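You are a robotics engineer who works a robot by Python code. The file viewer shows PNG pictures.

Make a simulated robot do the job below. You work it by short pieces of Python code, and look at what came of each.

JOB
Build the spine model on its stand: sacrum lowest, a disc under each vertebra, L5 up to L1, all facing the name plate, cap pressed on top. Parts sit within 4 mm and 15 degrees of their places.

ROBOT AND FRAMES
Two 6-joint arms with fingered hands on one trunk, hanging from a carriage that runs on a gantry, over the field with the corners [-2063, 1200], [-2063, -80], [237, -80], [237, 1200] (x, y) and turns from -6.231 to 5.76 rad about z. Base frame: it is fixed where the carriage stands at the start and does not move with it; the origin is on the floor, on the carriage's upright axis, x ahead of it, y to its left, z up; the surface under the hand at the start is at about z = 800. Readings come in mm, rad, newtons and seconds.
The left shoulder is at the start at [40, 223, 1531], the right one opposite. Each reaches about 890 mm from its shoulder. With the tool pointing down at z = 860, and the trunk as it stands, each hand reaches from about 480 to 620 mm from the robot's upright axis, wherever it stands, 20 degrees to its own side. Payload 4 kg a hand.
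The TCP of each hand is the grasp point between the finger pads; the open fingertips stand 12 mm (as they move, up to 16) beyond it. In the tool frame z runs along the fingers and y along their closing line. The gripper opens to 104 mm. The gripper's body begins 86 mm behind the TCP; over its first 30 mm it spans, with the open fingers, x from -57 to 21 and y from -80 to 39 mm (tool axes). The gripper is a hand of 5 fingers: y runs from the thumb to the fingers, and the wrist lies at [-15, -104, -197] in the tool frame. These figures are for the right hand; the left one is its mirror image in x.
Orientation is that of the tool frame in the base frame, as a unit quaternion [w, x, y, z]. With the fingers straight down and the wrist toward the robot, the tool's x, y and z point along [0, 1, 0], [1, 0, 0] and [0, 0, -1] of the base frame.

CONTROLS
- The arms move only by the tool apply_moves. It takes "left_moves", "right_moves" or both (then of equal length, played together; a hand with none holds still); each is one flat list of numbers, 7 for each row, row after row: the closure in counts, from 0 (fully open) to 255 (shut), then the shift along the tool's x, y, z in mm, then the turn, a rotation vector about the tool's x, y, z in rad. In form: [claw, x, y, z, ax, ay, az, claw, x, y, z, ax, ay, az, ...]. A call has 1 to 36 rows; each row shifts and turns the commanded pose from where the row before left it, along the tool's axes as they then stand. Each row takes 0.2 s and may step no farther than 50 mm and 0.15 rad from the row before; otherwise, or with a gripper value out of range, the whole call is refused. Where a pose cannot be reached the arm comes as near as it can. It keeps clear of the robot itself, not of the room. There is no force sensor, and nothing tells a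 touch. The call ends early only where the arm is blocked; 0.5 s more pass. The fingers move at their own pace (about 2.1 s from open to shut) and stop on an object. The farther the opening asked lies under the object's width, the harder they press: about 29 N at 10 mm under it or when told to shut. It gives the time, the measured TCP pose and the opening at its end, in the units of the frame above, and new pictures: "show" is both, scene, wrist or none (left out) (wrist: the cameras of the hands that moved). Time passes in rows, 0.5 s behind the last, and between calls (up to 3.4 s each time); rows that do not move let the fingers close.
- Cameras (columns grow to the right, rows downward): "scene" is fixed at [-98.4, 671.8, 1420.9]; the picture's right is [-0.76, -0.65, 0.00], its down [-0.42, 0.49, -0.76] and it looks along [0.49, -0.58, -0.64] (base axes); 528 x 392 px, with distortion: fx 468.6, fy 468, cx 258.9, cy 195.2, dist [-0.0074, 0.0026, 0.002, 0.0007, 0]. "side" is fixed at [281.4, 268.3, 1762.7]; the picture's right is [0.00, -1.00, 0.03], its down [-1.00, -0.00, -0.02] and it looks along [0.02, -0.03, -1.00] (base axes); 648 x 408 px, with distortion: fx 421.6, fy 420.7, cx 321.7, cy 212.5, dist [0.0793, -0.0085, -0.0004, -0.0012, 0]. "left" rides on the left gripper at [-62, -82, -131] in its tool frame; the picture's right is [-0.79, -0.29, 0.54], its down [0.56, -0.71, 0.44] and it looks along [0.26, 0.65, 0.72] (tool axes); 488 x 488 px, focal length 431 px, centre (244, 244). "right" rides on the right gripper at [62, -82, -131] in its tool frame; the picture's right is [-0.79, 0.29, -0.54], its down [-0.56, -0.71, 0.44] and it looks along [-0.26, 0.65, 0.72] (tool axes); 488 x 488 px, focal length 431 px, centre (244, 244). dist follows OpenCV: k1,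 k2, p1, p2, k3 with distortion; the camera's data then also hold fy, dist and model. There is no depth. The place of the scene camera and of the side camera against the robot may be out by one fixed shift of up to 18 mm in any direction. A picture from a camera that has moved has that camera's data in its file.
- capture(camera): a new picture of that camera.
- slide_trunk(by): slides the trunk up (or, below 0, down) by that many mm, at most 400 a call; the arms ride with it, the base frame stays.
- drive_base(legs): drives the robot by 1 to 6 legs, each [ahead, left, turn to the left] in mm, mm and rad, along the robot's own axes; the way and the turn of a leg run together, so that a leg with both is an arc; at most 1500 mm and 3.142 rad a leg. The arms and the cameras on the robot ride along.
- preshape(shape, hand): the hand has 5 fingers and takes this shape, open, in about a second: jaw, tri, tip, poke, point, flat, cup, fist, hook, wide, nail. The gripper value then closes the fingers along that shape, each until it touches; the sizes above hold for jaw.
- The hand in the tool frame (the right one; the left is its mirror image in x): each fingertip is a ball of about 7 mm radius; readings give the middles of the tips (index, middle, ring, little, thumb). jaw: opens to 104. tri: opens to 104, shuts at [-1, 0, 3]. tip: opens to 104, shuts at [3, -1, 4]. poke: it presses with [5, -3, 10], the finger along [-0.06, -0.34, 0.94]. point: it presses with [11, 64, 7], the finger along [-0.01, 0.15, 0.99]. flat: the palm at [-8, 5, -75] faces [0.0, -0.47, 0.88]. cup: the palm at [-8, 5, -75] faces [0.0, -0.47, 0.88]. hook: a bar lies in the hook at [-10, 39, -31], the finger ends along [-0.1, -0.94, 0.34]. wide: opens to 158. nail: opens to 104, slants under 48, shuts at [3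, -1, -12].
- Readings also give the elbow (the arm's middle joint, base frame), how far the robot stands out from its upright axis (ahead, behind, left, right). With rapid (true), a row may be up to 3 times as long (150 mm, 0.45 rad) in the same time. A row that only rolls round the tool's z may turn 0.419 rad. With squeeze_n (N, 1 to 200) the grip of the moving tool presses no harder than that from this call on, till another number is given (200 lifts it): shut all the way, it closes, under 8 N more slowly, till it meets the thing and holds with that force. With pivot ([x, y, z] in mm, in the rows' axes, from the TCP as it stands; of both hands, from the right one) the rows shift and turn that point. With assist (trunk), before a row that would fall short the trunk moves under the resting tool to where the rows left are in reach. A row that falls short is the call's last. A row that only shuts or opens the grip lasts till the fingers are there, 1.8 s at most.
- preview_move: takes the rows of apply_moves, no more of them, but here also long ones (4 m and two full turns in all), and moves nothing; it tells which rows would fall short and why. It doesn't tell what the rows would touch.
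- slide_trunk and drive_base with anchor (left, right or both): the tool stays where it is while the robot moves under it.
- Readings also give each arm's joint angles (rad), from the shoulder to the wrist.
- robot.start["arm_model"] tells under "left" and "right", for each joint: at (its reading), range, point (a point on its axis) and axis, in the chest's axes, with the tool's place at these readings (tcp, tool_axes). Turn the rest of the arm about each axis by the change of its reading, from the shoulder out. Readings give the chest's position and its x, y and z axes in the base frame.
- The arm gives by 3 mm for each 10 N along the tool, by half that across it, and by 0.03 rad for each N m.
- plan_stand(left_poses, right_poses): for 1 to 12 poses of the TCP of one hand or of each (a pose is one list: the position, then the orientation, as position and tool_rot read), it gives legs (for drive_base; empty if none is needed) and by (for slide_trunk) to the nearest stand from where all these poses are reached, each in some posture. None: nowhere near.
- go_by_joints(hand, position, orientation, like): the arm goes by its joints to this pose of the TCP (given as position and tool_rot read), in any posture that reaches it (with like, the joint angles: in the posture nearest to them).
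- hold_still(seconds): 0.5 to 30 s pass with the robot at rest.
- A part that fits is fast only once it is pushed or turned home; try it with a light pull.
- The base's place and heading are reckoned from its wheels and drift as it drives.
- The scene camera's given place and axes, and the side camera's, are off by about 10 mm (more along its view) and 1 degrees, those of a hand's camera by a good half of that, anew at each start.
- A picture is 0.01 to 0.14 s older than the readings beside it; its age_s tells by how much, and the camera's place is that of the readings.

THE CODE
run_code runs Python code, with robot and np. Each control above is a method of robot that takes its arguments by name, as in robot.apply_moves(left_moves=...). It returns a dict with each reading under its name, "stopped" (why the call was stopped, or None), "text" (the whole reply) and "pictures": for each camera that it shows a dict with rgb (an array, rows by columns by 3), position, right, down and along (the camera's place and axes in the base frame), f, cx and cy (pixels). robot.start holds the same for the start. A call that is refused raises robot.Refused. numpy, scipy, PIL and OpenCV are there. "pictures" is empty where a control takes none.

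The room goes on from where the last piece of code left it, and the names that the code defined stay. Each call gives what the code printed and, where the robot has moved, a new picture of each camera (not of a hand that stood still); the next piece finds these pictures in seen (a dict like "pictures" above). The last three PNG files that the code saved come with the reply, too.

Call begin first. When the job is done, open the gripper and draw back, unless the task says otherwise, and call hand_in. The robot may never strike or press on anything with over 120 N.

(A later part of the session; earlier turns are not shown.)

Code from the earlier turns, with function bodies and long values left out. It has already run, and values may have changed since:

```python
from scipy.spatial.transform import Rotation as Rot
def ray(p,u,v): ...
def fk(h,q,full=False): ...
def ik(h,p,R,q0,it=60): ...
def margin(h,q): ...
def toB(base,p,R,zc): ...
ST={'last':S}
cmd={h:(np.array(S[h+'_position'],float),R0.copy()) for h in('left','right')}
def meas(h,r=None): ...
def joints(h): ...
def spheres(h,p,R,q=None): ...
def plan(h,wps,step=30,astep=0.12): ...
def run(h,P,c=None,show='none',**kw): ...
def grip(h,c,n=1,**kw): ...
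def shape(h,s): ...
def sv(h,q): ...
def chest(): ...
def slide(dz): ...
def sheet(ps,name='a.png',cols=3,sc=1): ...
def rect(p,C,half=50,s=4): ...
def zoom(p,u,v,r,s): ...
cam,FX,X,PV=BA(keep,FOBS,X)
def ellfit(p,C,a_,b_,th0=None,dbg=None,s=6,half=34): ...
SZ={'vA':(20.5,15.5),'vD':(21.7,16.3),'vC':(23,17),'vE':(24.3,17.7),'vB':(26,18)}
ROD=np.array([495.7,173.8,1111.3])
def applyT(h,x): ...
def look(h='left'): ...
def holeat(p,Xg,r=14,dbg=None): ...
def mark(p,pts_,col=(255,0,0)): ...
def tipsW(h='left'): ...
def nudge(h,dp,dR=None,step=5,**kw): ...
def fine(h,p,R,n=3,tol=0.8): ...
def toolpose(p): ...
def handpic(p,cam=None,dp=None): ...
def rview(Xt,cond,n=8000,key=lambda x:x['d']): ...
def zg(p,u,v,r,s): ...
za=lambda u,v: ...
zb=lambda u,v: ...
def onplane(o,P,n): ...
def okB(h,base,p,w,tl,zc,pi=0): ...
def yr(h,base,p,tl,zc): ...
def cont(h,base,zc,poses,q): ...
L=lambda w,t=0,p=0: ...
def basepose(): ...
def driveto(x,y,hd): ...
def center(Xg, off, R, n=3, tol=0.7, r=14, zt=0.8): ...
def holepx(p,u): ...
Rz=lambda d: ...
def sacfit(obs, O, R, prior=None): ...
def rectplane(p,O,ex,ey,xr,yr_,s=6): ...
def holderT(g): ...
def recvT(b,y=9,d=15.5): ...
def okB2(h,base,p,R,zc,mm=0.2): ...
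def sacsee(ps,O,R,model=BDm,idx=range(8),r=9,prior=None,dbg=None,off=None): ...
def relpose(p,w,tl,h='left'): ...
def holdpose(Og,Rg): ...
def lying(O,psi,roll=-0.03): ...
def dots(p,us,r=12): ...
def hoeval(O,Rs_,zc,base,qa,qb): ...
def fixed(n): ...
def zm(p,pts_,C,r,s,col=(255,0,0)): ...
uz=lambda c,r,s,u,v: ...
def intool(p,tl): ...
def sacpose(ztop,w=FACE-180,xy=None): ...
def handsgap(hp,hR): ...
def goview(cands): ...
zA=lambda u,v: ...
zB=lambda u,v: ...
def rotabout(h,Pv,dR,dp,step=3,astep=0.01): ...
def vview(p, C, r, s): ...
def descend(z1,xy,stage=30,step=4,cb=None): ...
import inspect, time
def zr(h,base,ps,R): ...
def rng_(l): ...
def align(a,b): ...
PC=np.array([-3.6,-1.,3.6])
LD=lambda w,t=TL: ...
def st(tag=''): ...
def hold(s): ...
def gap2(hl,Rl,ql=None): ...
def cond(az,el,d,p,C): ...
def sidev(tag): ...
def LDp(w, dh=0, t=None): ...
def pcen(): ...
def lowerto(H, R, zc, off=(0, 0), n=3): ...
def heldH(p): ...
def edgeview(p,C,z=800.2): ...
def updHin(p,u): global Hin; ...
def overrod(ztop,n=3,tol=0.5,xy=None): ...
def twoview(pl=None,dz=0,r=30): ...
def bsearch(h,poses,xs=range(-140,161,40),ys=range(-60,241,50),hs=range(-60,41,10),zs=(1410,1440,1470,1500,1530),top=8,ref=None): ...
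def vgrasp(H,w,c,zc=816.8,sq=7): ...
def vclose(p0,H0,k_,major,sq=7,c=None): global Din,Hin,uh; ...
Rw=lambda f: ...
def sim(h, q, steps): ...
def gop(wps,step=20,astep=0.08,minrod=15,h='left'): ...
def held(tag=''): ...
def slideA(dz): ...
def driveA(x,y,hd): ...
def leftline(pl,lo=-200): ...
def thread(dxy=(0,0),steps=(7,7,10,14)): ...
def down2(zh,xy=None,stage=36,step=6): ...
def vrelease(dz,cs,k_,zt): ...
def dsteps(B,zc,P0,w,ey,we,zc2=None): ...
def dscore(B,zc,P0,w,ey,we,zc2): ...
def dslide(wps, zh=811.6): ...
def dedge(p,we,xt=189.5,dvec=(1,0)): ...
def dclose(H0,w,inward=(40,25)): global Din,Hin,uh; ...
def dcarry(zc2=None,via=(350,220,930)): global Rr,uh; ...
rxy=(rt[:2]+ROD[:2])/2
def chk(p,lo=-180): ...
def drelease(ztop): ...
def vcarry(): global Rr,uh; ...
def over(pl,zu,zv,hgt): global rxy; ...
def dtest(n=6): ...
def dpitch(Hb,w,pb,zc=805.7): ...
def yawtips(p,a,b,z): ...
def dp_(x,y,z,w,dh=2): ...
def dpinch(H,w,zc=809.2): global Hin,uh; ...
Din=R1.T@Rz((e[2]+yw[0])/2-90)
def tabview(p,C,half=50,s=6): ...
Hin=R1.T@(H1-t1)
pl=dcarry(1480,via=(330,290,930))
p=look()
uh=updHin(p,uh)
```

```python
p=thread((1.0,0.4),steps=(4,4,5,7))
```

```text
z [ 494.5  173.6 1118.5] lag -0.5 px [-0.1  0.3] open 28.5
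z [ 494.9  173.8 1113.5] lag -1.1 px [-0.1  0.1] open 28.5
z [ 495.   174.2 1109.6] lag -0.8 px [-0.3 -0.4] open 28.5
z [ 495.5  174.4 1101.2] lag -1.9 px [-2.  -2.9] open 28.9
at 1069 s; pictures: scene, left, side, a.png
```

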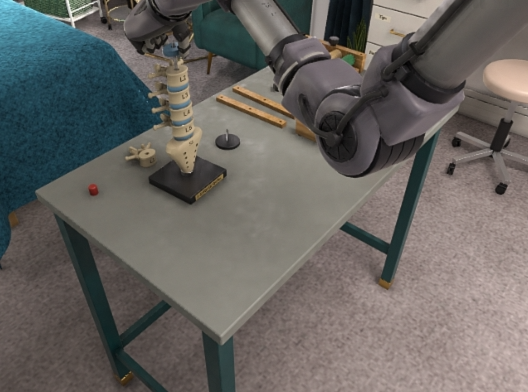

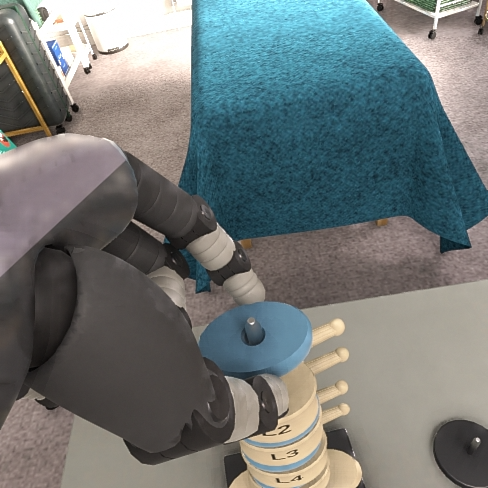

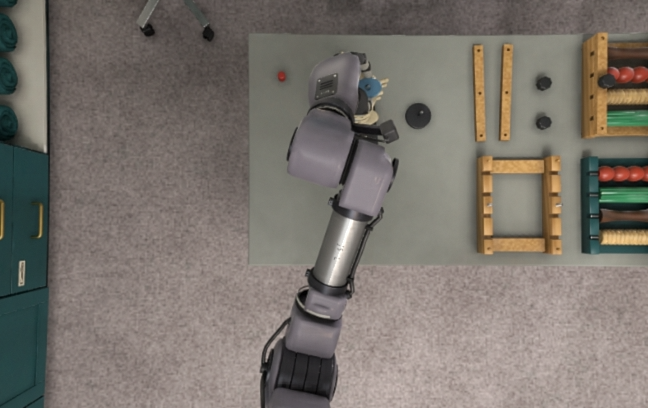

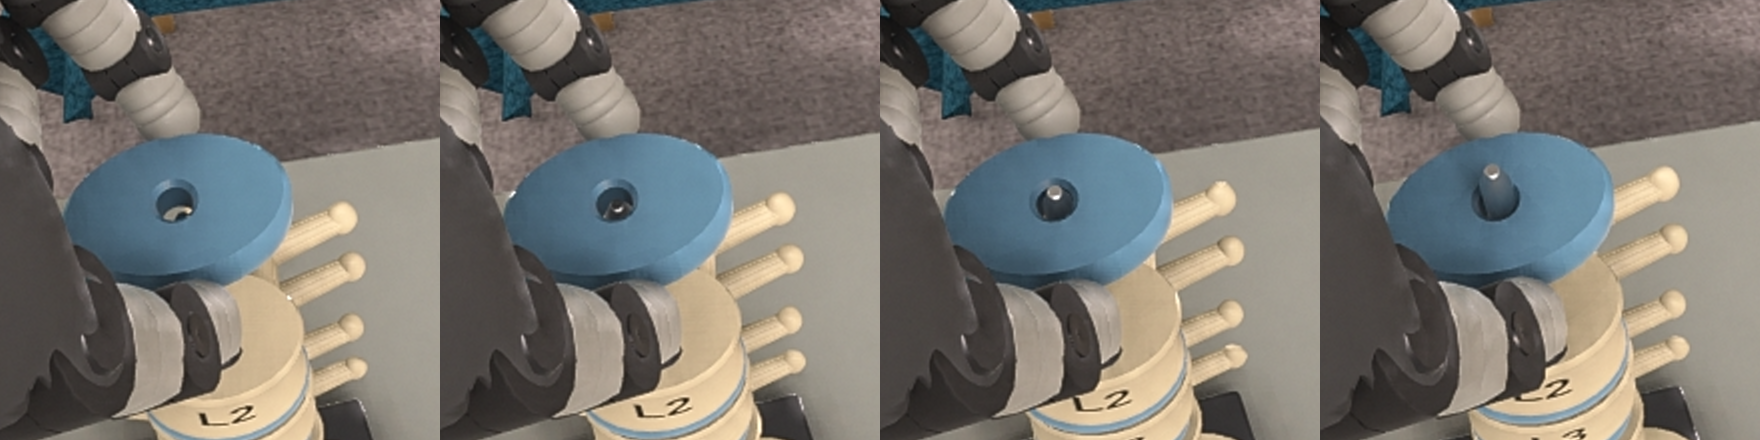

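```python
e=ellfit(p,heldH(p)+[0,0,0.6],21.8,15.3,95);print(e)
dy=float(np.clip(95.1-e[2],-5,5))
if abs(dy)>1.5:
    pc,Rc_=cmd['left'];piv=pc+Rc_@Hin;R2=Rz(dy)@Rc_;run('left',plan('left',[(piv-R2@Hin,R2)],3,0.02))
drelease(1058.2)
```

```text
[495.33988919 175.00662587 101.36754042  43.78119798  31.42013499]
{'err': 0.0, 'margin': 0.54, 'rod': 39, 'fing': 4, 'tab': 313, 'dq': 0.04, 'sv': 0.452, 'q': array([ 0.37,  0.14,  1.52,  0.24, -1.06,  0.52])} every row is in reach
[[495.4, 177.8, 1073.1]]
[ 495.4  173.4 1075.6] 28.8
release at [ 495.   173.6 1072.5]
[496.6 173.8  86.7  44.5  30.1]
at 1079 s; pictures: scene, left, side, a.png
```

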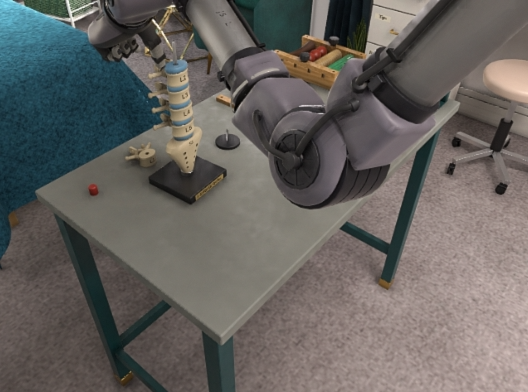

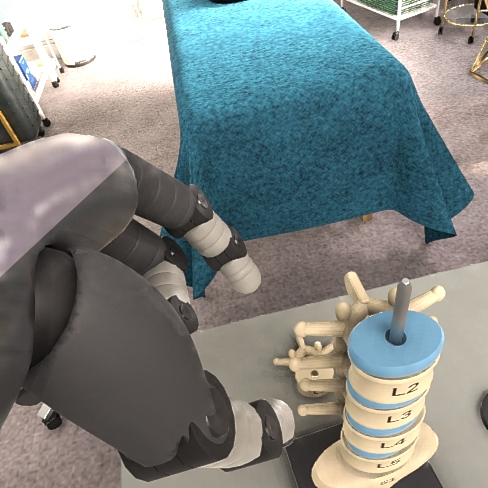

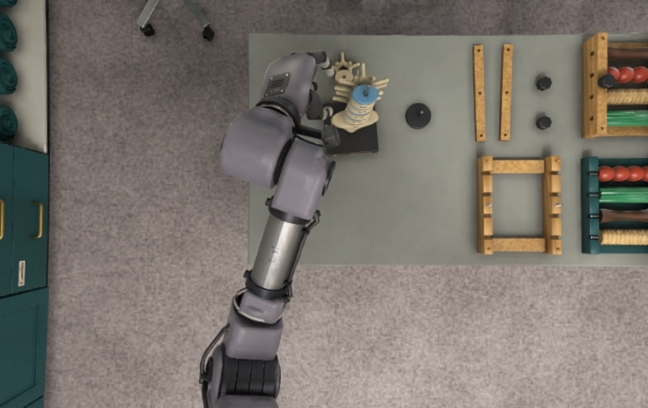

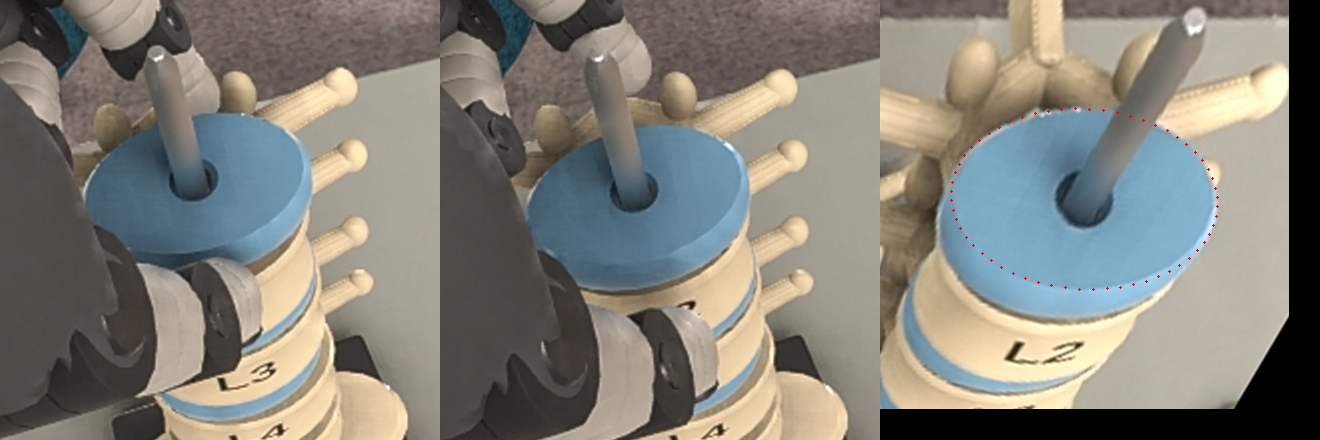

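```python
R=LDp(-3,0);Cd=np.r_[ROD[:2],1068.2]
gop([(Cd+[0,22,22]-R@PC,R)],step=12,minrod=8)
p=look();dbg=[];e=ellfit(p,Cd,22.2,15,88,dbg=dbg);print(e)
grip('left',148,1,squeeze_n=2)
gop([(Cd+[0,0,12]-R@PC,R)],step=6,minrod=8)
p=look();t,Rt=toolpose(p);er=Cd+[0,0,6]-(t+Rt@PC);print(er);nudge('left',er,step=3)
p=look();t,Rt=toolpose(p);er=Cd+[0,0,-1.5]-(t+Rt@PC);print(er);nudge('left',er*[0.6,0.6,1],step=2)
p0=look();t,Rt=toolpose(p0);print(t+Rt@PC-Cd);e2=ellfit(p0,Cd,22.2,15,88,dbg=dbg);print(e2)
sheet(dbg+[zoom(p0,265,345,100,2.04)],'a.png',3)
```

```text
[495.68282964 174.17871476  87.35569417  44.78695965  29.685997  ]
[ 2.36983085  0.4191367  -7.04746193]
[ 0.47600189 -1.97955085 -7.11822102]
[ 0.44898513 -1.14331049 -1.31751825]
[494.44185105 174.04054391  90.37115156  44.30271959  35.86749317]
at 1084 s; pictures: scene, left, side, a.png
```

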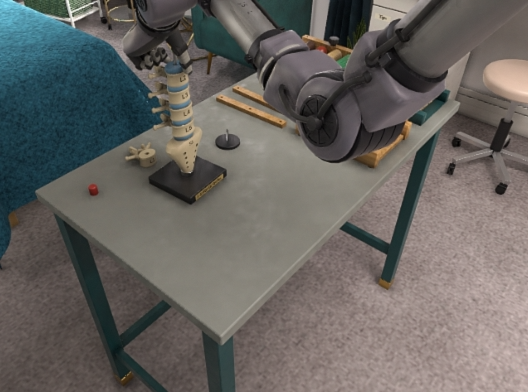

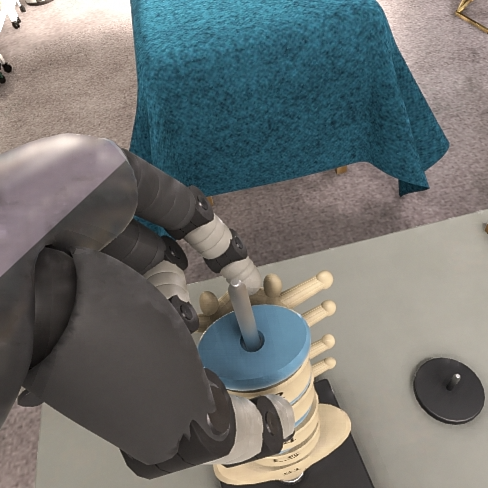

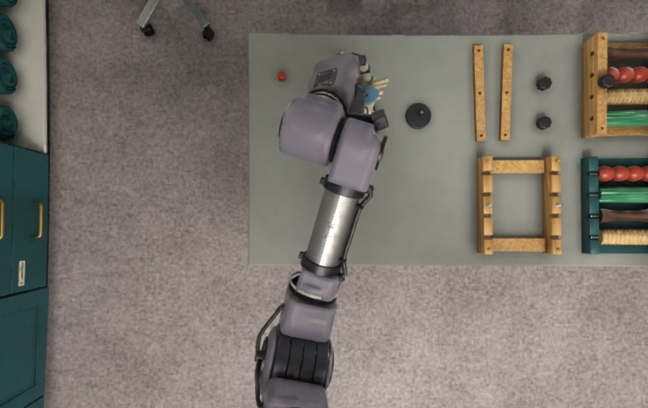

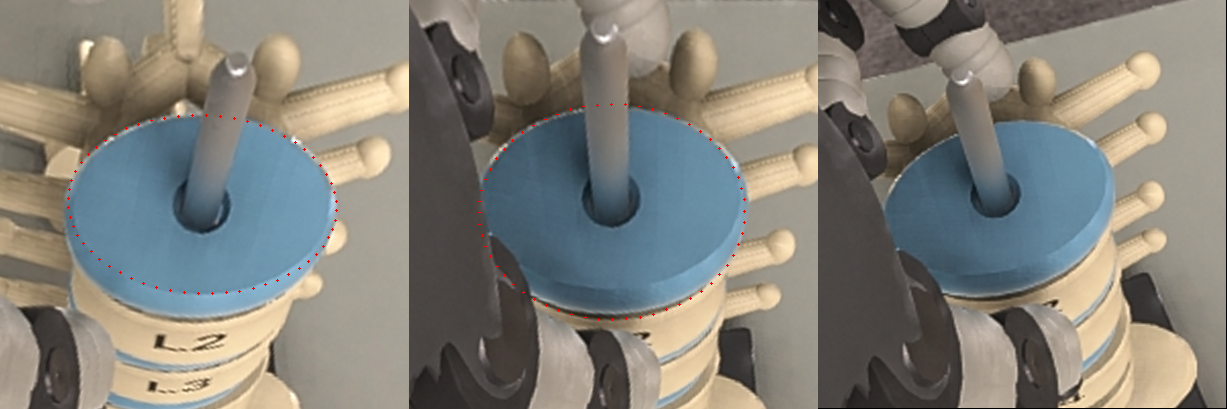

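```python
nudge('left',(0,0.7,-0.6))
grip('left',168,1);grip('left',255,3,squeeze_n=2);print(ST['last']['left_opening']);pa=look()
assert ST['last']['left_opening']>24
pc,Rc_=cmd['left'];piv=pc+Rc_@PC;R2=Rz(8)@Rc_
run('left',plan('left',[(pc+[0,0,1.5],Rc_),(piv+[0,0,1.5]-R2@PC,R2),(piv+[0,0,0.3]-R2@PC,R2)],2,0.02));pb=look()
for c in (185,170,155,145): grip('left',c,2)
nudge('left',(0,3,14),step=4);gop([(cmd['left'][0]+[0,22,12],None)],step=10,minrod=8)
p=look();dbg=[];e=ellfit(p,Cd,22.2,15,93,dbg=dbg);print(e)
sheet([zoom(pa,265,345,100,2.04),zoom(pb,265,345,100,2.04)]+dbg,'a.png',3)
```

```text
30.7
[495.89244919 173.94503654  92.08973885  44.18469883  30.71064894]
at 1095 s; pictures: scene, left, side, a.png
```

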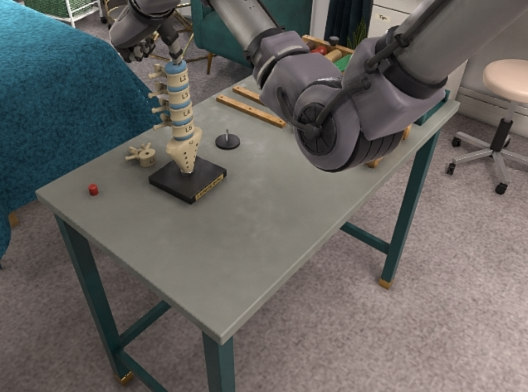

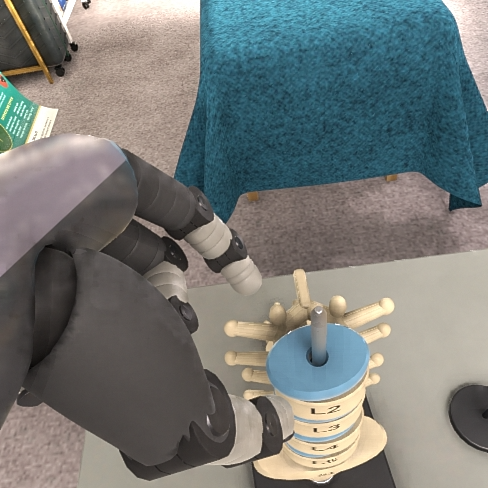

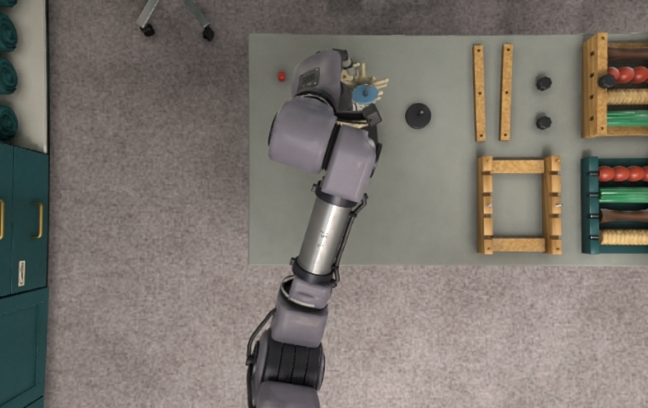

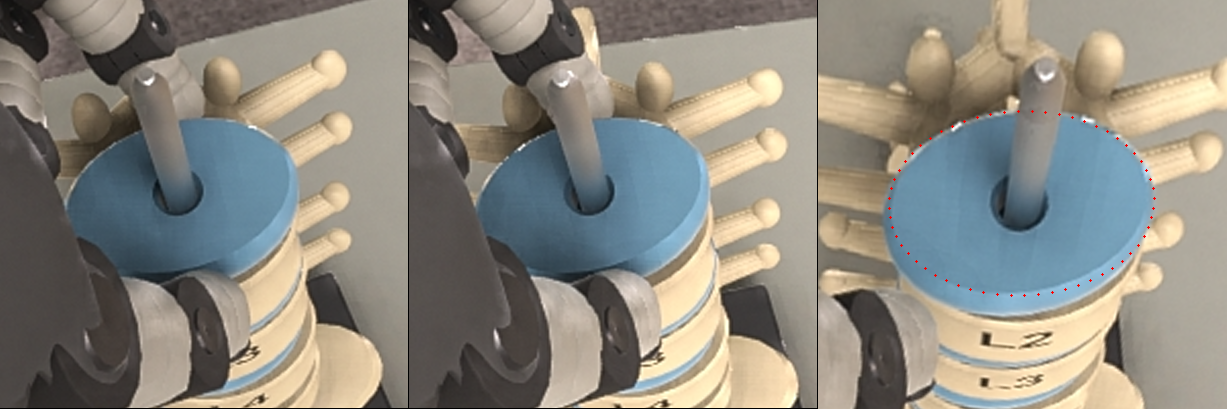

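```python
def stackpts(top=1068):
    F=Rz(5.1);o=np.r_[ROD[:2],0];S=[]
    for z in np.arange(835,top+1,12):
        S.append((o+[0,0,z],27))
        if 880<z<925: S+=[(o+F@[0,y,z],20) for y in(-28,28)]
        if z>915: S+=[(o+F@[x,y,z],8) for x,y in((35,0),(46,0),(56,0),(28,25),(28,-25),(30,43),(30,-43),(30,12),(30,-12))]
    S+=[(o+[0,0,z],9) for z in np.arange(top,1118,8)]
    return np.array([s[0] for s in S]),np.array([s[1] for s in S])
SP,SR=stackpts()
def armsph(h,base,zc,p,R,q):
    Rb=Rz(base[2]);c=np.array([base[0],base[1],zc]);_,_,P,A=fk(h,q,True);P=P@Rb.T+c;a=Rb@A[3];w=P[3]+a*((P[4]-P[3])@a)
    return spheres(h,p,R)+[(P[4],60),(P[5],55),(w,55),(P[2],75)]+[(P[2]+(w-P[2])*t,55) for t in(.2,.4,.6,.8)]
def gapS(sph): return min((np.linalg.norm(SP-c,axis=1)-SR).min()-r for c,r in sph)
T1=12
ps=[(X['vA']+[0,0,-6],L(-86,T1)),(X['vA']+[10,20,120],L(-86,T1)),(np.array([590,230,1140.]),L(-85,T1)),(np.r_[ROD[:2],1145],L(-85,T1)),(np.r_[ROD[:2],1088],L(-85,T1))]
out=[];t0=time.time()
for x in range(-80,161,30):
  for y in range(0,521,60):
    for hd in range(-70,21,10):
      for zc in (1400,1430,1460):
        sc=9;g=1e9
        for i,(p_,R_) in enumerate(ps):
            qs=okB2('left',(x,y,hd),p_,R_,zc)
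            if not qs: sc=-1;break
            q=qs[0];sc=min(sc,margin('left',q),abs(sv('left',q))*2,q[1]+0.35)
            if i<3:g=min(g,gapS(armsph('left',(x,y,hd),zc,p_,R_,q)))
        if sc>0: out.append((round(float(sc),2),round(float(g)),(x,y,hd),zc))
out.sort(key=lambda o:-min(o[0],0.45)-min(o[1],35)*0.01+0.0002*abs(o[2][1]-90)+0.0004*o[2][0]);print(len(out),out[:14],time.time()-t0)
```

```text
20 [(0.25, 35, (-20, 420, -60), 1400), (0.25, 35, (-20, 420, -60), 1430), (0.26, 37, (10, 420, -60), 1460), (0.29, 27, (-50, 300, -50), 1400), (0.27, 32, (10, 360, -50), 1430), (0.27, 30, (-20, 360, -50), 1400), (0.25, 34, (40, 360, -50), 1460), (0.25, 38, (40, 420, -60), 1460), (0.26, 29, (-20, 300, -50), 1430), (0.24, 38, (10, 480, -60), 1430), (0.31, 20, (-20, 240, -40), 1400), (0.22, 32, (10, 360, -50), 1400), (0.2, 34, (40, 360, -50), 1430), (0.2, 38, (10, 480, -60), 1400)] 9.518862247467041
at 1095 s; pictures: none, as the robot has not moved
```

```python
def simg(h,q,steps):
    o=[]
    for a,b in zip(steps[:-1],steps[1:]):
        rv=Rot.from_matrix(a[3].T@b[3]).as_rotvec();n=int(max(4,np.linalg.norm(np.array(a[2])-b[2])/20,np.linalg.norm(rv)/0.08,np.abs(np.array(a[0])-b[0])[:2].max()/20,abs(a[0][2]-b[0][2])/2,abs(a[1]-b[1])/20));oo=[]
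        for t in np.linspace(0,1,n+1)[1:]:
            I=lambda x,y:np.array(x,float)*(1-t)+np.array(y,float)*t
            bb,zz,pp,RR=I(a[0],b[0]),float(I(a[1],b[1])),I(a[2],b[2]),a[3]@Rot.from_rotvec(rv*t).as_matrix()
            q,e=ik(h,*toB(bb,pp,RR,zz),q);sp=armsph(h,bb,zz,pp,RR,q);oo.append((-e,margin(h,q),abs(sv(h,q)),q[1],gapS(sp),min(c[2]-r for c,r in sp)-800,-max(c[1]+r for c,r in sp)))
        o.append(np.array(oo).min(0))
    np.set_printoptions(suppress=True,linewidth=150);return np.round(np.array(o).T,2),q
for B2,z1,z2 in [((10,360,-50),1430,1430),((10,360,-50),1420,1480),((-20,360,-50),1400,1470),((10,330,-48),1420,1480),((10,420,-58),1430,1480)]:
    R=L(-86,T1);T=X['vA']+[0,0,-6];qs=okB2('left',B2,T+[0,60,180],R,z1)
    if not qs: print(B2,'none');continue
    s=[(B2,z1,T+[0,60,180],R),(B2,z1,T+[8,0,45],R),(B2,z1,T,R),(B2,z1,T+[8,20,60],R),(B2,z1,T+[0,110,150],R),(B2,z2,T+[0,110,150],R),(B2,z2,np.array([540,300,1145.]),R),(B2,z2,np.r_[ROD[:2],1145],L(-85,T1)),(B2,z2,np.r_[ROD[:2],1088],L(-85,T1))]
    o,q=simg('left',qs[0],s);print(B2,z1,z2,qs[0].round(2));print(o)
```

```text
(10, 360, -50) 1430 1430 [ 0.11  0.71  1.71  1.21 -1.31 -0.48]
[[  -0.     -0.     -0.     -0.     -0.     -0.14   -0.06   -0.  ]
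 [   0.69    0.74    0.76    0.75    0.83    0.26    0.25    0.29]
 [   0.27    0.21    0.24    0.31    0.31    0.01    0.08    0.26]
 [   0.38    0.34    0.36    0.48    0.83    0.88    0.49    0.42]
 [  43.4    31.9    37.82   60.85   96.77   88.2    84.32   30.29]
 [ 119.54   74.54   89.54  149.54  224.54  244.01  267.82  249.26]
 [-628.47 -518.43 -550.3  -692.6  -692.6  -755.98 -747.37 -577.03]]
(10, 360, -50) 1420 1480 [ 0.11  0.73  1.73  1.22 -1.32 -0.46]
[[  -0.     -0.     -0.     -0.     -0.     -0.41   -0.12   -0.21]
 [   0.68    0.75    0.76    0.74    0.83    0.36    0.      0.  ]
 [   0.29    0.23    0.26    0.3     0.31    0.02    0.04    0.21]
 [   0.39    0.35    0.37    0.5     0.71    0.76    2.09    2.57]
 [  43.4    31.8    37.78   60.85   96.77   88.2    84.32   30.29]
 [ 119.54   74.54   89.54  149.54  224.54  244.01  399.76  342.76]
 [-631.86 -523.71 -554.9  -697.35 -690.18 -759.91 -640.23 -472.37]]
(-20, 360, -50) 1400 1470 [ 0.21  0.75  1.64  1.26 -1.37 -0.49]
[[  -0.     -0.     -0.     -0.     -0.     -0.01   -0.08   -0.1 ]
 [   0.63    0.77    0.72    0.7     0.78    0.43    0.      0.  ]
 [   0.26    0.19    0.22    0.28    0.3     0.01    0.      0.15]
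 [   0.42    0.38    0.4     0.53    0.72    0.76    1.93    2.57]
 [  41.25   29.68   35.41   60.85   96.77   88.2    84.32   30.29]
 [ 119.54   74.54   89.54  149.54  224.54  244.01  399.76  342.76]
 [-618.46 -511.85 -543.02 -683.38 -675.57 -755.85 -681.99 -475.23]]
(10, 330, -48) 1420 1480 [ 0.09  0.76  1.74  1.27 -1.31 -0.49]
[[  -0.     -0.     -0.     -0.     -0.     -0.18   -1.3    -1.41]
 [   0.67    0.76    0.74    0.73    0.83    0.      0.      0.  ]
 [   0.3     0.24    0.26    0.29    0.3     0.01    0.01    0.18]
 [   0.41    0.36    0.38    0.51    0.73    0.78    2.16    2.57]
 [  42.05   30.25   36.1    60.85   96.77   88.2    84.32   30.29]
 [ 119.54   74.54   89.54  149.54  224.54  244.01  399.76  342.76]
 [-625.33 -515.45 -546.35 -688.23 -680.73 -748.73 -608.65 -461.22]]
(10, 420, -58) 1430 1480 [ 0.03  0.81  1.73  1.24 -1.17 -0.36]
[[  -0.     -0.     -0.     -0.     -0.     -0.18   -0.29   -0.55]
 [   0.81    0.8     0.82    0.79    0.83    0.29    0.23    0.05]
 [   0.27    0.2     0.24    0.28    0.29    0.1     0.      0.  ]
 [   0.45    0.4     0.42    0.55    0.79    0.84    1.73    2.14]
 [  43.4    36.22   42.64   60.85   96.77   88.2    84.32   30.29]
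 [ 119.54   74.54   89.54  149.54  224.54  244.01  399.76  342.76]
 [-662.28 -545.39 -580.03 -725.46 -719.77 -762.95 -710.73 -588.59]]
at 1095 s; pictures: none, as the robot has not moved
```

```python
B2=(10,360,-50);R=L(-86,T1);T=X['vA']+[0,0,-6]
for B2,z1,z2 in [((10,360,-50),1430,1430),((10,360,-50),1430,1460),((10,330,-46),1430,1430),((20,330,-44),1430,1450)]:
    qs=okB2('left',B2,np.array([609,340,960.]),R,z1)
    if not qs: print('none',B2);continue
    s=[(B2,z1,np.array([609,340,960.]),R),(B2,z1,T+[12,10,80],R),(B2,z1,T,R),(B2,z1,T+[14,5,60],R),(B2,z1,T+[14,5,180],R),(B2,z2,T+[14,5,180],R),(B2,z2,np.array([615,180,1146.]),R),(B2,z2,np.array([540,160,1146.]),R),(B2,z2,np.r_[ROD[:2],1145],L(-85,T1)),(B2,z2,np.r_[ROD[:2],1088],L(-85,T1))]
    o,q=simg('left',qs[0],s);print(B2,z1,z2,qs[0].round(2));print(o)
B=basepose();zc=chest()[0][2];pc,Rc_=cmd['left']
rel=Rz(50)@np.array([599,-20,0.]);Wp=Rz(B[2])@rel+[B[0],B[1],1010];Rp=L(-86+50+B[2],T1);print(Wp)
o,q=simg('left',joints('left'),[(B,zc,pc,Rc_),(B,zc,pc+[-30,60,25],Rc_),(B,zc,np.array([380,320,1080.]),L(-15,20)),(B,zc,Wp,Rp)]);print(o,q.round(2))
for b in [(B[0],180,B[2]),(B[0],180,-28),(B[0],270,-28),(B[0],270,-39),(B[0],360,-39),(B[0],360,-50),(-100,360,-50),(10,360,-50)]:
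    pp=Rz(b[2])@rel+[b[0],b[1],1010];sp=armsph('left',b,zc,pp,L(-36+b[2],T1),q);print(np.round(b),pp.round(),round(gapS(sp)),round(max(c[1]+r for c,r in sp)))
```

```text
(10, 360, -50) 1430 1430 [-0.15  0.95  1.68  1.48 -1.05 -0.64]
[[  -0.     -0.     -0.     -0.     -0.     -0.     -0.     -0.     -0.  ]
 [   0.74    0.74    0.76    0.58    0.58    0.35    0.27    0.27    0.29]
 [   0.3     0.21    0.23    0.31    0.37    0.33    0.3     0.25    0.26]
 [   0.44    0.34    0.36    0.43    0.53    0.55    0.49    0.49    0.42]
 [  53.13   31.9    35.99   51.17   65.27   71.13  103.45   84.32   30.29]
 [ 154.54   74.54   89.54  154.54  254.54  275.43  282.04  267.82  249.26]
 [-703.03 -537.07 -531.23 -570.21 -570.21 -573.59 -564.02 -571.04 -577.03]]
(10, 360, -50) 1430 1460 [-0.15  0.95  1.68  1.48 -1.05 -0.64]
[[  -0.     -0.     -0.     -0.     -0.     -0.     -0.     -0.     -0.  ]
 [   0.74    0.74    0.76    0.58    0.59    0.4     0.32    0.31    0.34]
 [   0.3     0.21    0.23    0.31    0.37    0.34    0.32    0.27    0.28]
 [   0.44    0.34    0.36    0.43    0.5     0.52    0.47    0.45    0.38]
 [  53.13   31.9    35.99   51.17   65.27   71.13  103.45   84.32   30.29]
 [ 154.54   74.54   89.54  154.54  254.54  275.43  301.76  287.27  271.9 ]
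 [-703.03 -537.07 -531.23 -570.21 -568.58 -570.44 -565.95 -574.76 -578.45]]
(10, 330, -46) 1430 1430 [-0.08  0.89  1.65  1.45 -1.15 -0.7 ]
[[  -0.     -0.     -0.     -0.     -0.     -0.     -0.     -0.     -0.  ]
 [   0.69    0.72    0.73    0.53    0.53    0.29    0.22    0.22    0.24]
 [   0.31    0.2     0.23    0.31    0.38    0.34    0.31    0.25    0.26]
 [   0.4     0.31    0.33    0.39    0.49    0.5     0.45    0.45    0.38]
 [  53.13   29.95   33.78   51.17   65.27   71.13  103.45   84.32   30.29]
 [ 154.54   74.54   89.54  154.54  254.54  275.43  277.57  263.43  245.59]
 [-681.88 -520.4  -514.73 -551.74 -551.74 -554.77 -545.79 -555.63 -560.62]]
(20, 330, -44) 1430 1450 [-0.04  0.82  1.67  1.39 -1.21 -0.69]
[[  -0.     -0.     -0.     -0.     -0.     -0.     -0.     -0.     -0.  ]
 [   0.66    0.67    0.69    0.49    0.5     0.27    0.19    0.16    0.19]
 [   0.33    0.21    0.24    0.32    0.39    0.37    0.33    0.27    0.27]
 [   0.35    0.27    0.28    0.34    0.41    0.42    0.33    0.3     0.26]
 [  53.13   29.77   33.47   51.17   65.27   71.13  103.45   84.32   30.29]
 [ 154.54   74.54   89.54  154.54  254.54  275.43  282.11  265.2   252.04]
 [-677.87 -518.42 -513.12 -544.85 -544.04 -544.01 -533.94 -533.3  -541.03]]
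[ 311.37550511  399.16163372 1010.        ]
[[  -0.     -0.     -0.  ]
 [   0.62    0.62    0.63]
 [   0.43    0.32    0.27]
 [   0.21    0.42    0.79]
 [  75.5   130.02  173.48]
 [ 304.3   307.7   264.76]
 [-447.09 -581.24 -633.2 ]] [-0.15  0.95  1.68  1.48 -1.05 -0.64]
[-201.  180.  -17.] [ 311.  490. 1010.] 296 724
[-201.  180.  -28.] [ 361.  386. 1010.] 174 680
[-201.  270.  -28.] [ 361.  476. 1010.] 254 770
[-201.  270.  -39.] [ 390.  365. 1010.] 132 711
[-201.  360.  -39.] [ 390.  455. 1010.] 214 801
[-201.  360.  -50.] [ 398.  340. 1010.] 99 728
[-100  360  -50] [ 499.  340. 1010.] 79 728
[ 10 360 -50] [ 609.  340. 1010.] 125 728
at 1095 s; pictures: none, as the robot has not moved
```

```python
gop([(pc+[-30,60,25],None),((380,320,1080),L(-15,20)),(Wp,Rp)],step=25,astep=0.1,minrod=15)
shape('left','tri');grip('left',80,1,squeeze_n=7)
for x,y,hd in [(B[0],140,-28),(B[0],230,-39),(B[0],320,-50),(B[0],360,-50),(10,360,-50)]:
    r=driveto(x,y,hd);print(meas('left')[0],meas('right')[0])
    assert not r['stopped']
slide(1430-chest()[0][2])
```

```text
[-200.9, 138.0, -0.492] [-200.7, 137.9, 1478.4] None
[-200.7  137.9  -28.3]
[ 361.8  342.3 1007.7] [ 118.2 -363.8 1197.4]
[-206.4, 235.3, -0.678] [-204.9, 231.0, 1478.8] None
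[-204.9  231.   -38.9]
[ 387.4  327.9 1008.6] [  18.2 -320.8 1198.1]
[-201.5, 322.2, -0.872] [-199.7, 321.0, 1478.3] None
[-199.7  321.   -49.7]
[ 397.9  305.3 1008.2] [ -85.2 -262.  1196.8]
[-201.9, 363.3, -0.869] [-202.4, 360.7, 1478.9] None
[-202.4  360.7  -49.7]
[ 397.   343.8 1009.1] [ -87.5 -222.4 1198.2]
[17.6, 364.7, -0.87] [13.2, 363.4, 1477.9] None
[ 13.2 363.4 -49.8]
[ 612.2  346.9 1008.2] [ 128.7 -219.3 1198.1]
trunk [14.0, 362.9, 1430.8] [ 1.6 -0.6  1.2] None
at 1111 s; pictures: scene, right, left, side
```

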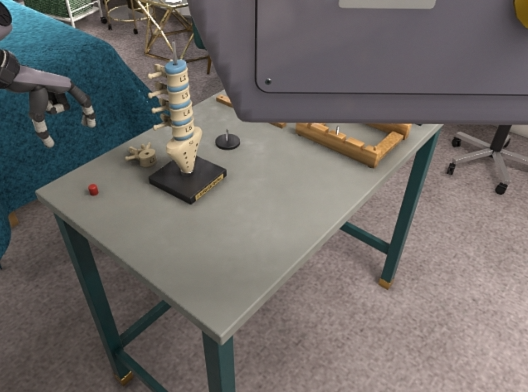

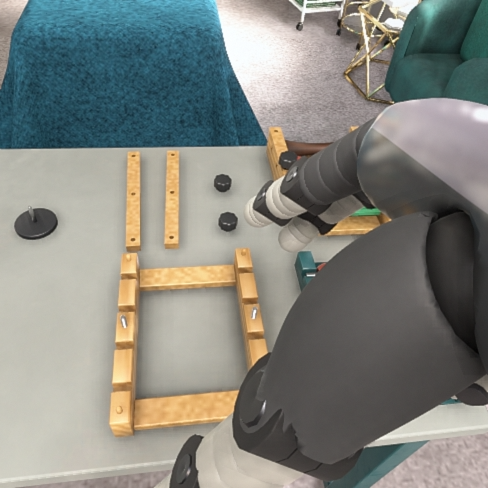

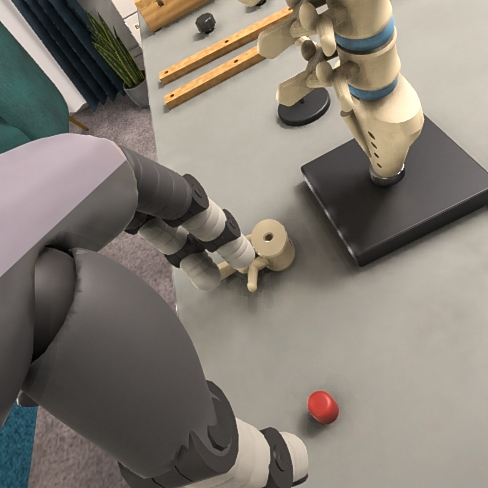

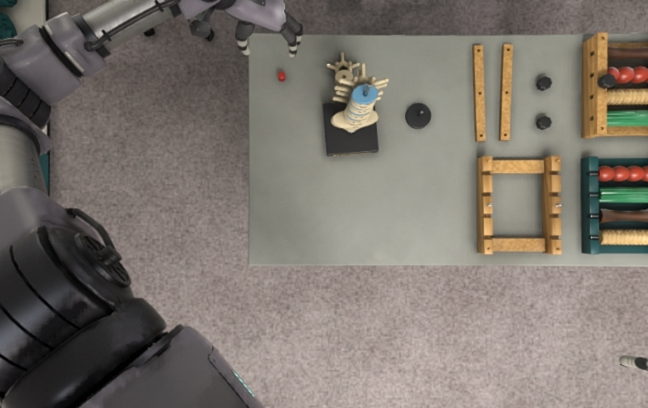

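```python
p=look();H,u=holeat(p,X['vA']);print(H.round(1),X['vA'].round(1))
for px in [(277,95),(257,43)]:
    o,r=ray(p,*px);print((o+r*(179-o[1])/r[1]).round(1))
assert np.linalg.norm(H-X['vA'])<6
R=L(-86,T1);T=H+[0,0,32]
gop([(np.array([622,215,905.]),R),(T+[5,0,5],R)],step=15,minrod=30)
p=look();H,u=holeat(p,H);dbg=[];e=ellfit(p,H,*SZ['vA'],94,dbg=dbg);print(H,u,e)
print(gapS(armsph('left',basepose(),chest()[0][2],*meas('left'),joints('left'))))
sheet([p['rgb'],dbg[0],rect(p,H,60,4)],'a.png',3)
```

```text
[609.8 188.7 825.8] [609.2 189.8 825.8]
[558.9 179.  942.2]
[558.7 179.  979.9]
[609.29743042 188.84812942 825.78238867] (np.float64(290.73349661980166), np.float64(369.41631070501523)) [609.70623744 189.33303207  90.05282492  40.85740972  31.18681567]
41.115313860989644
at 1114 s; pictures: scene, left, side, a.png
```

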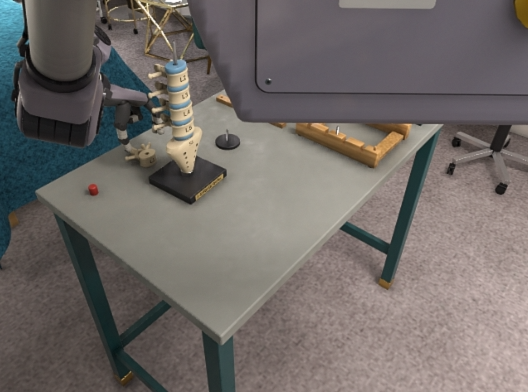

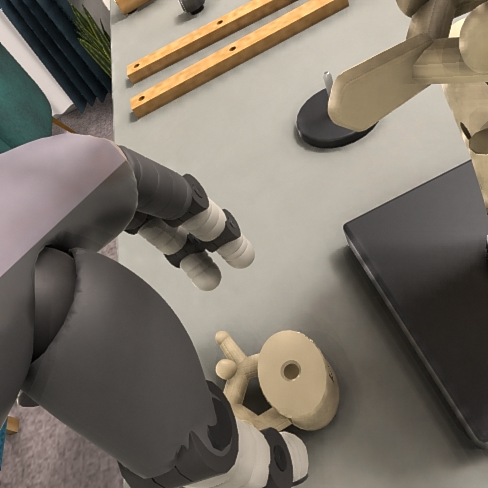

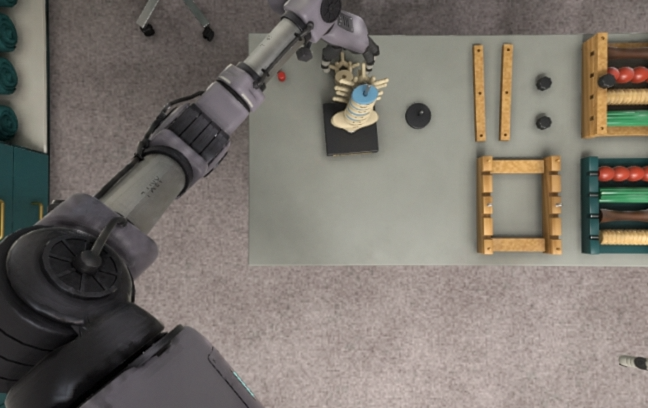

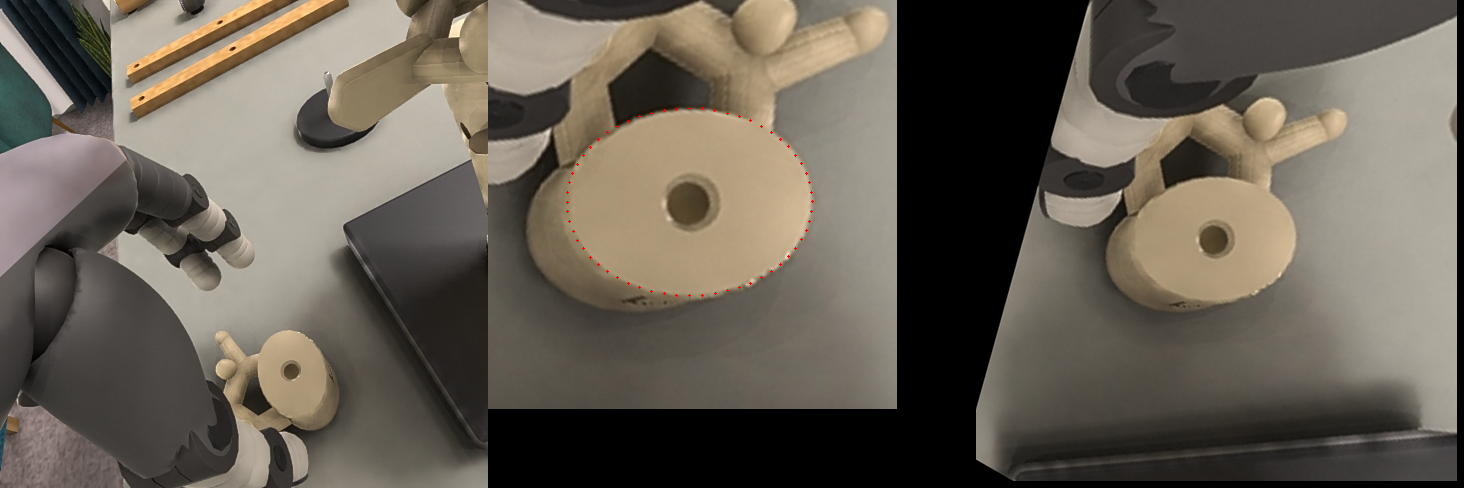

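```python
TV=T1;PV=np.array([0.6,-1.0,3.5])
p0,H0=vgrasp(H,-88,108,zc=815.8)
print(gapS(armsph('left',basepose(),chest()[0][2],*meas('left'),joints('left'))))
sheet([zoom(p0,255,345,120,3)],'a.png')
```

```text
hole [609.2 189.5 825.8] e [-1.5  1.6 -2.4] rot [-2. -1. -5.]
  hole [608.4 189.1 825.8] e [-1.1 -1.  -1.4] rot [-1. -0. -4.]
  hole [609.  189.8 825.8] e [0.4 1.4 0.1] rot [ 0. -1. -4.]
  hole [609.3 189.6 825.8] e [ 0.1  0.8 -2.5] rot [-2. -0. -4.]
  hole [609.6 189.8 825.8] e [ 1.  -0.3 -0.6] rot [-2.  1. -4.]
  hole [609.4 190.2 825.8] e [ 0.3 -0.4  1.3] rot [-2. -2. -4.]
pre [609.2 190.1 825.8] [-1.4 -0.8 -5.3] [817.9 813.9 817.5]
31.613562065759396
at 1119 s; pictures: scene, left, side, a.png
```

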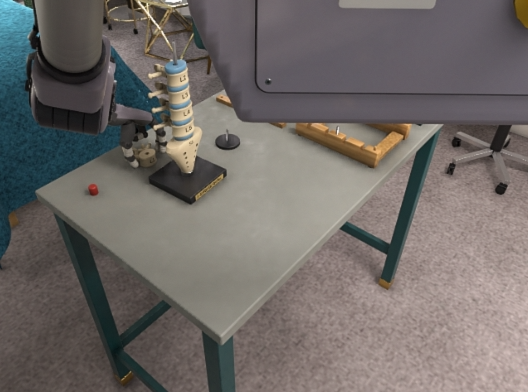

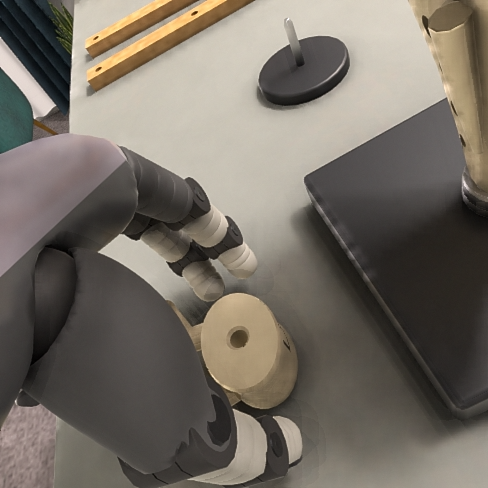

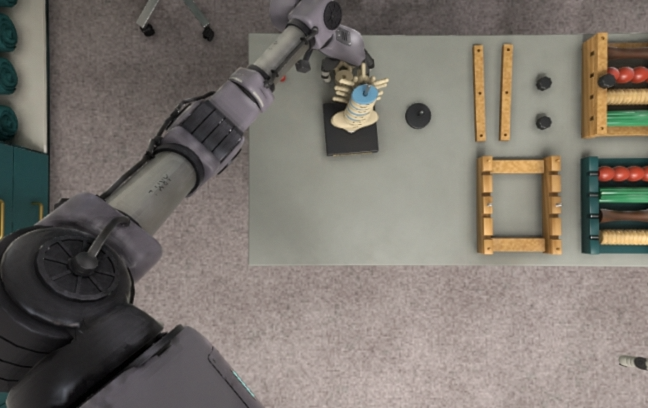

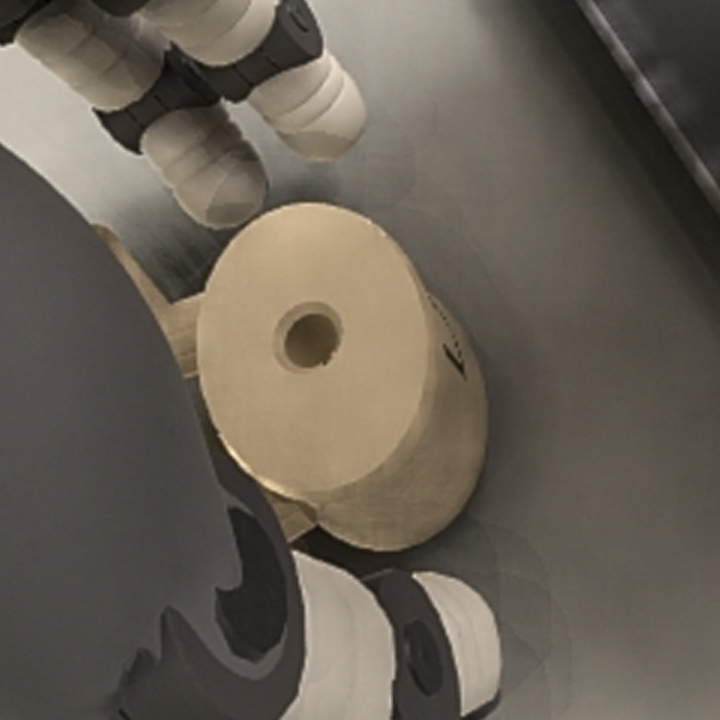

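```python
print(ellfit(p0,H0,*SZ['vA'],92))
p1,H1,e=vclose(p0,H0,'vA',92,c=138)
```

```text
[609.94495319 189.67436956  91.43704972  40.19798     31.1182387 ]
open 34.7 [[-7.6, 23.8, 3.7], [10.1, 24.5, 3.7], [0.1, -26.4, 3.0]]
closed [609.8 189.7 825.8] [609.9 189.9  97.1  41.6  31.5] [237.6 337.2] [-0.9 -0.3 -5.3]
[236.6 337.1] [236.7 337. ] 34.3
at 1125 s; pictures: scene, left, side, a.png
```

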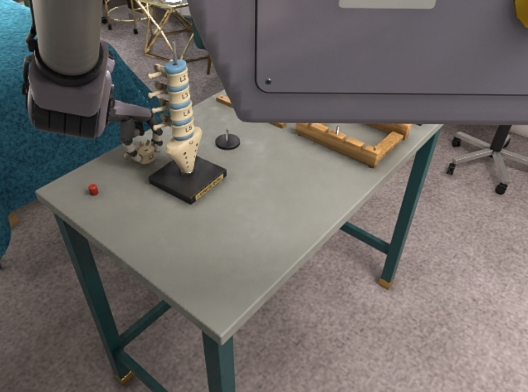

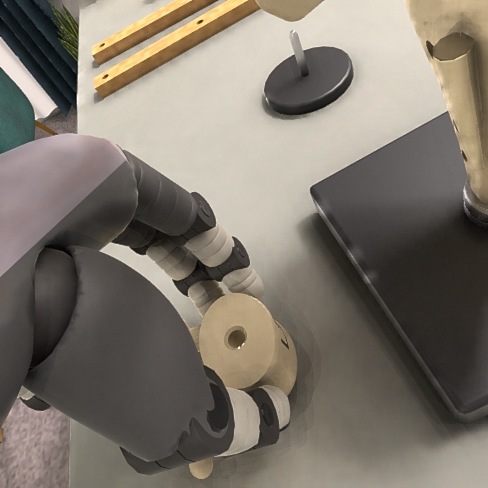

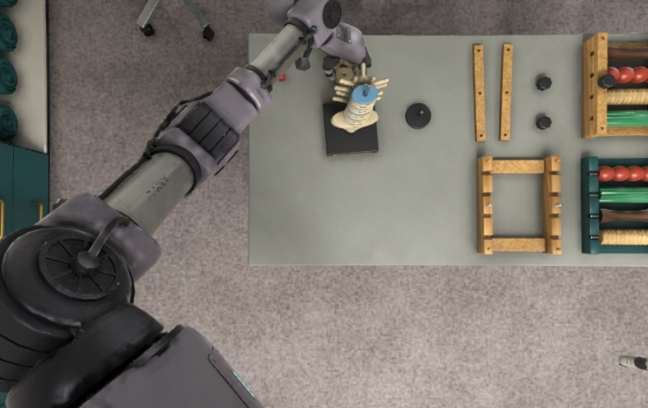

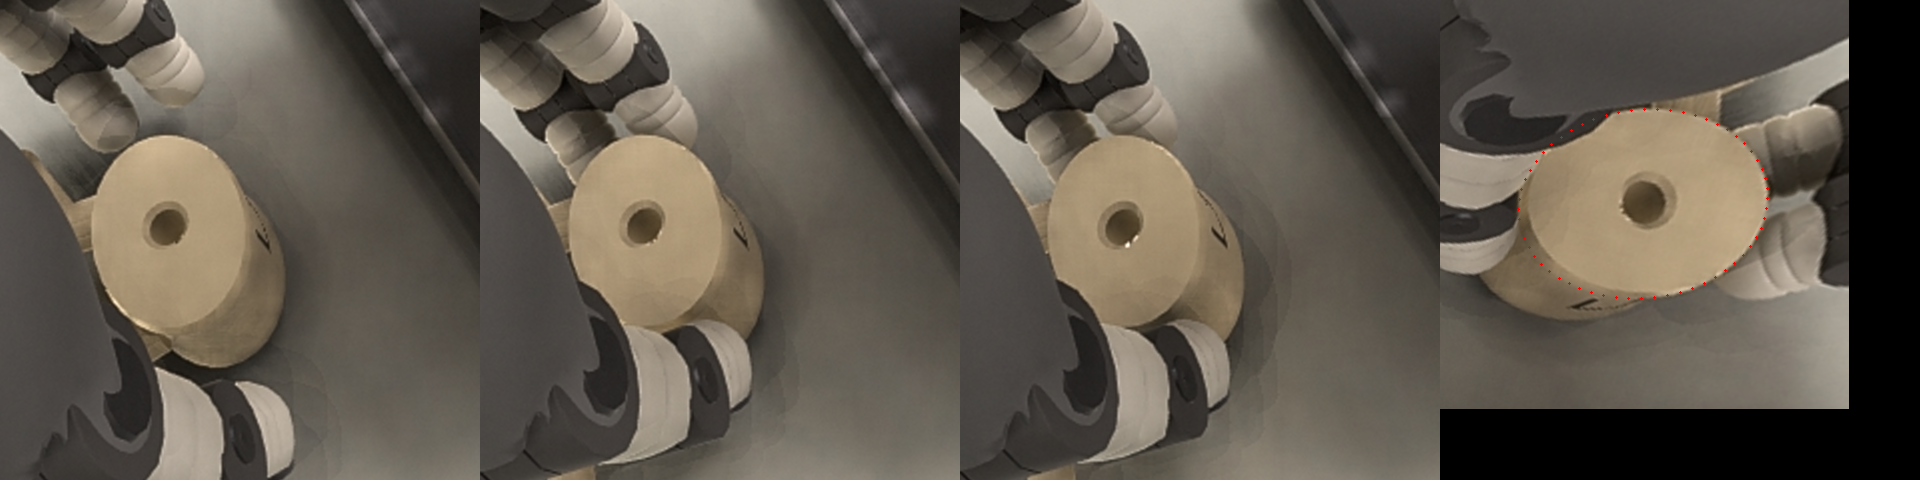

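```python
t1,R1=toolpose(p1);Din=R1.T@Rz(92-90);Rr=Rz(5.1)@Din.T
pc,Rc_=cmd['left']
gop([(pc+[14,4,50],None),(pc+[15,4,170],None)],step=15,minrod=30);held()
slideA(1460-chest()[0][2]);held()
gop([(np.array([618,182,1147.]),Rr),(np.array([540,176,1147.]),Rr)],step=15,minrod=20)
pl=held();uh=updHin(pl,uh);print(heldH(pl).round(1),ellfit(pl,heldH(pl),*SZ['vA'],95))
sheet([mark(pl,[ROD]),zm(pl,[ROD],ROD,25,10)],'a.png',2)
```

```text
held px [ 0.2 -0.2] open 34.3
trunk [15.6, 364.1, 1457.0] [1.5 0.3 1.7] None
 held px [ 0.2 -0.2] open 34.3
 held px [ 0.  -0.2] open 34.3
[ 538.2  176.4 1150.9] [538.67195736 176.18798257  97.62765657  39.94118163  31.28636764]
zoom centre [359. 333.] r 25 s 10
at 1133 s; pictures: scene, right, left, side, a.png
```

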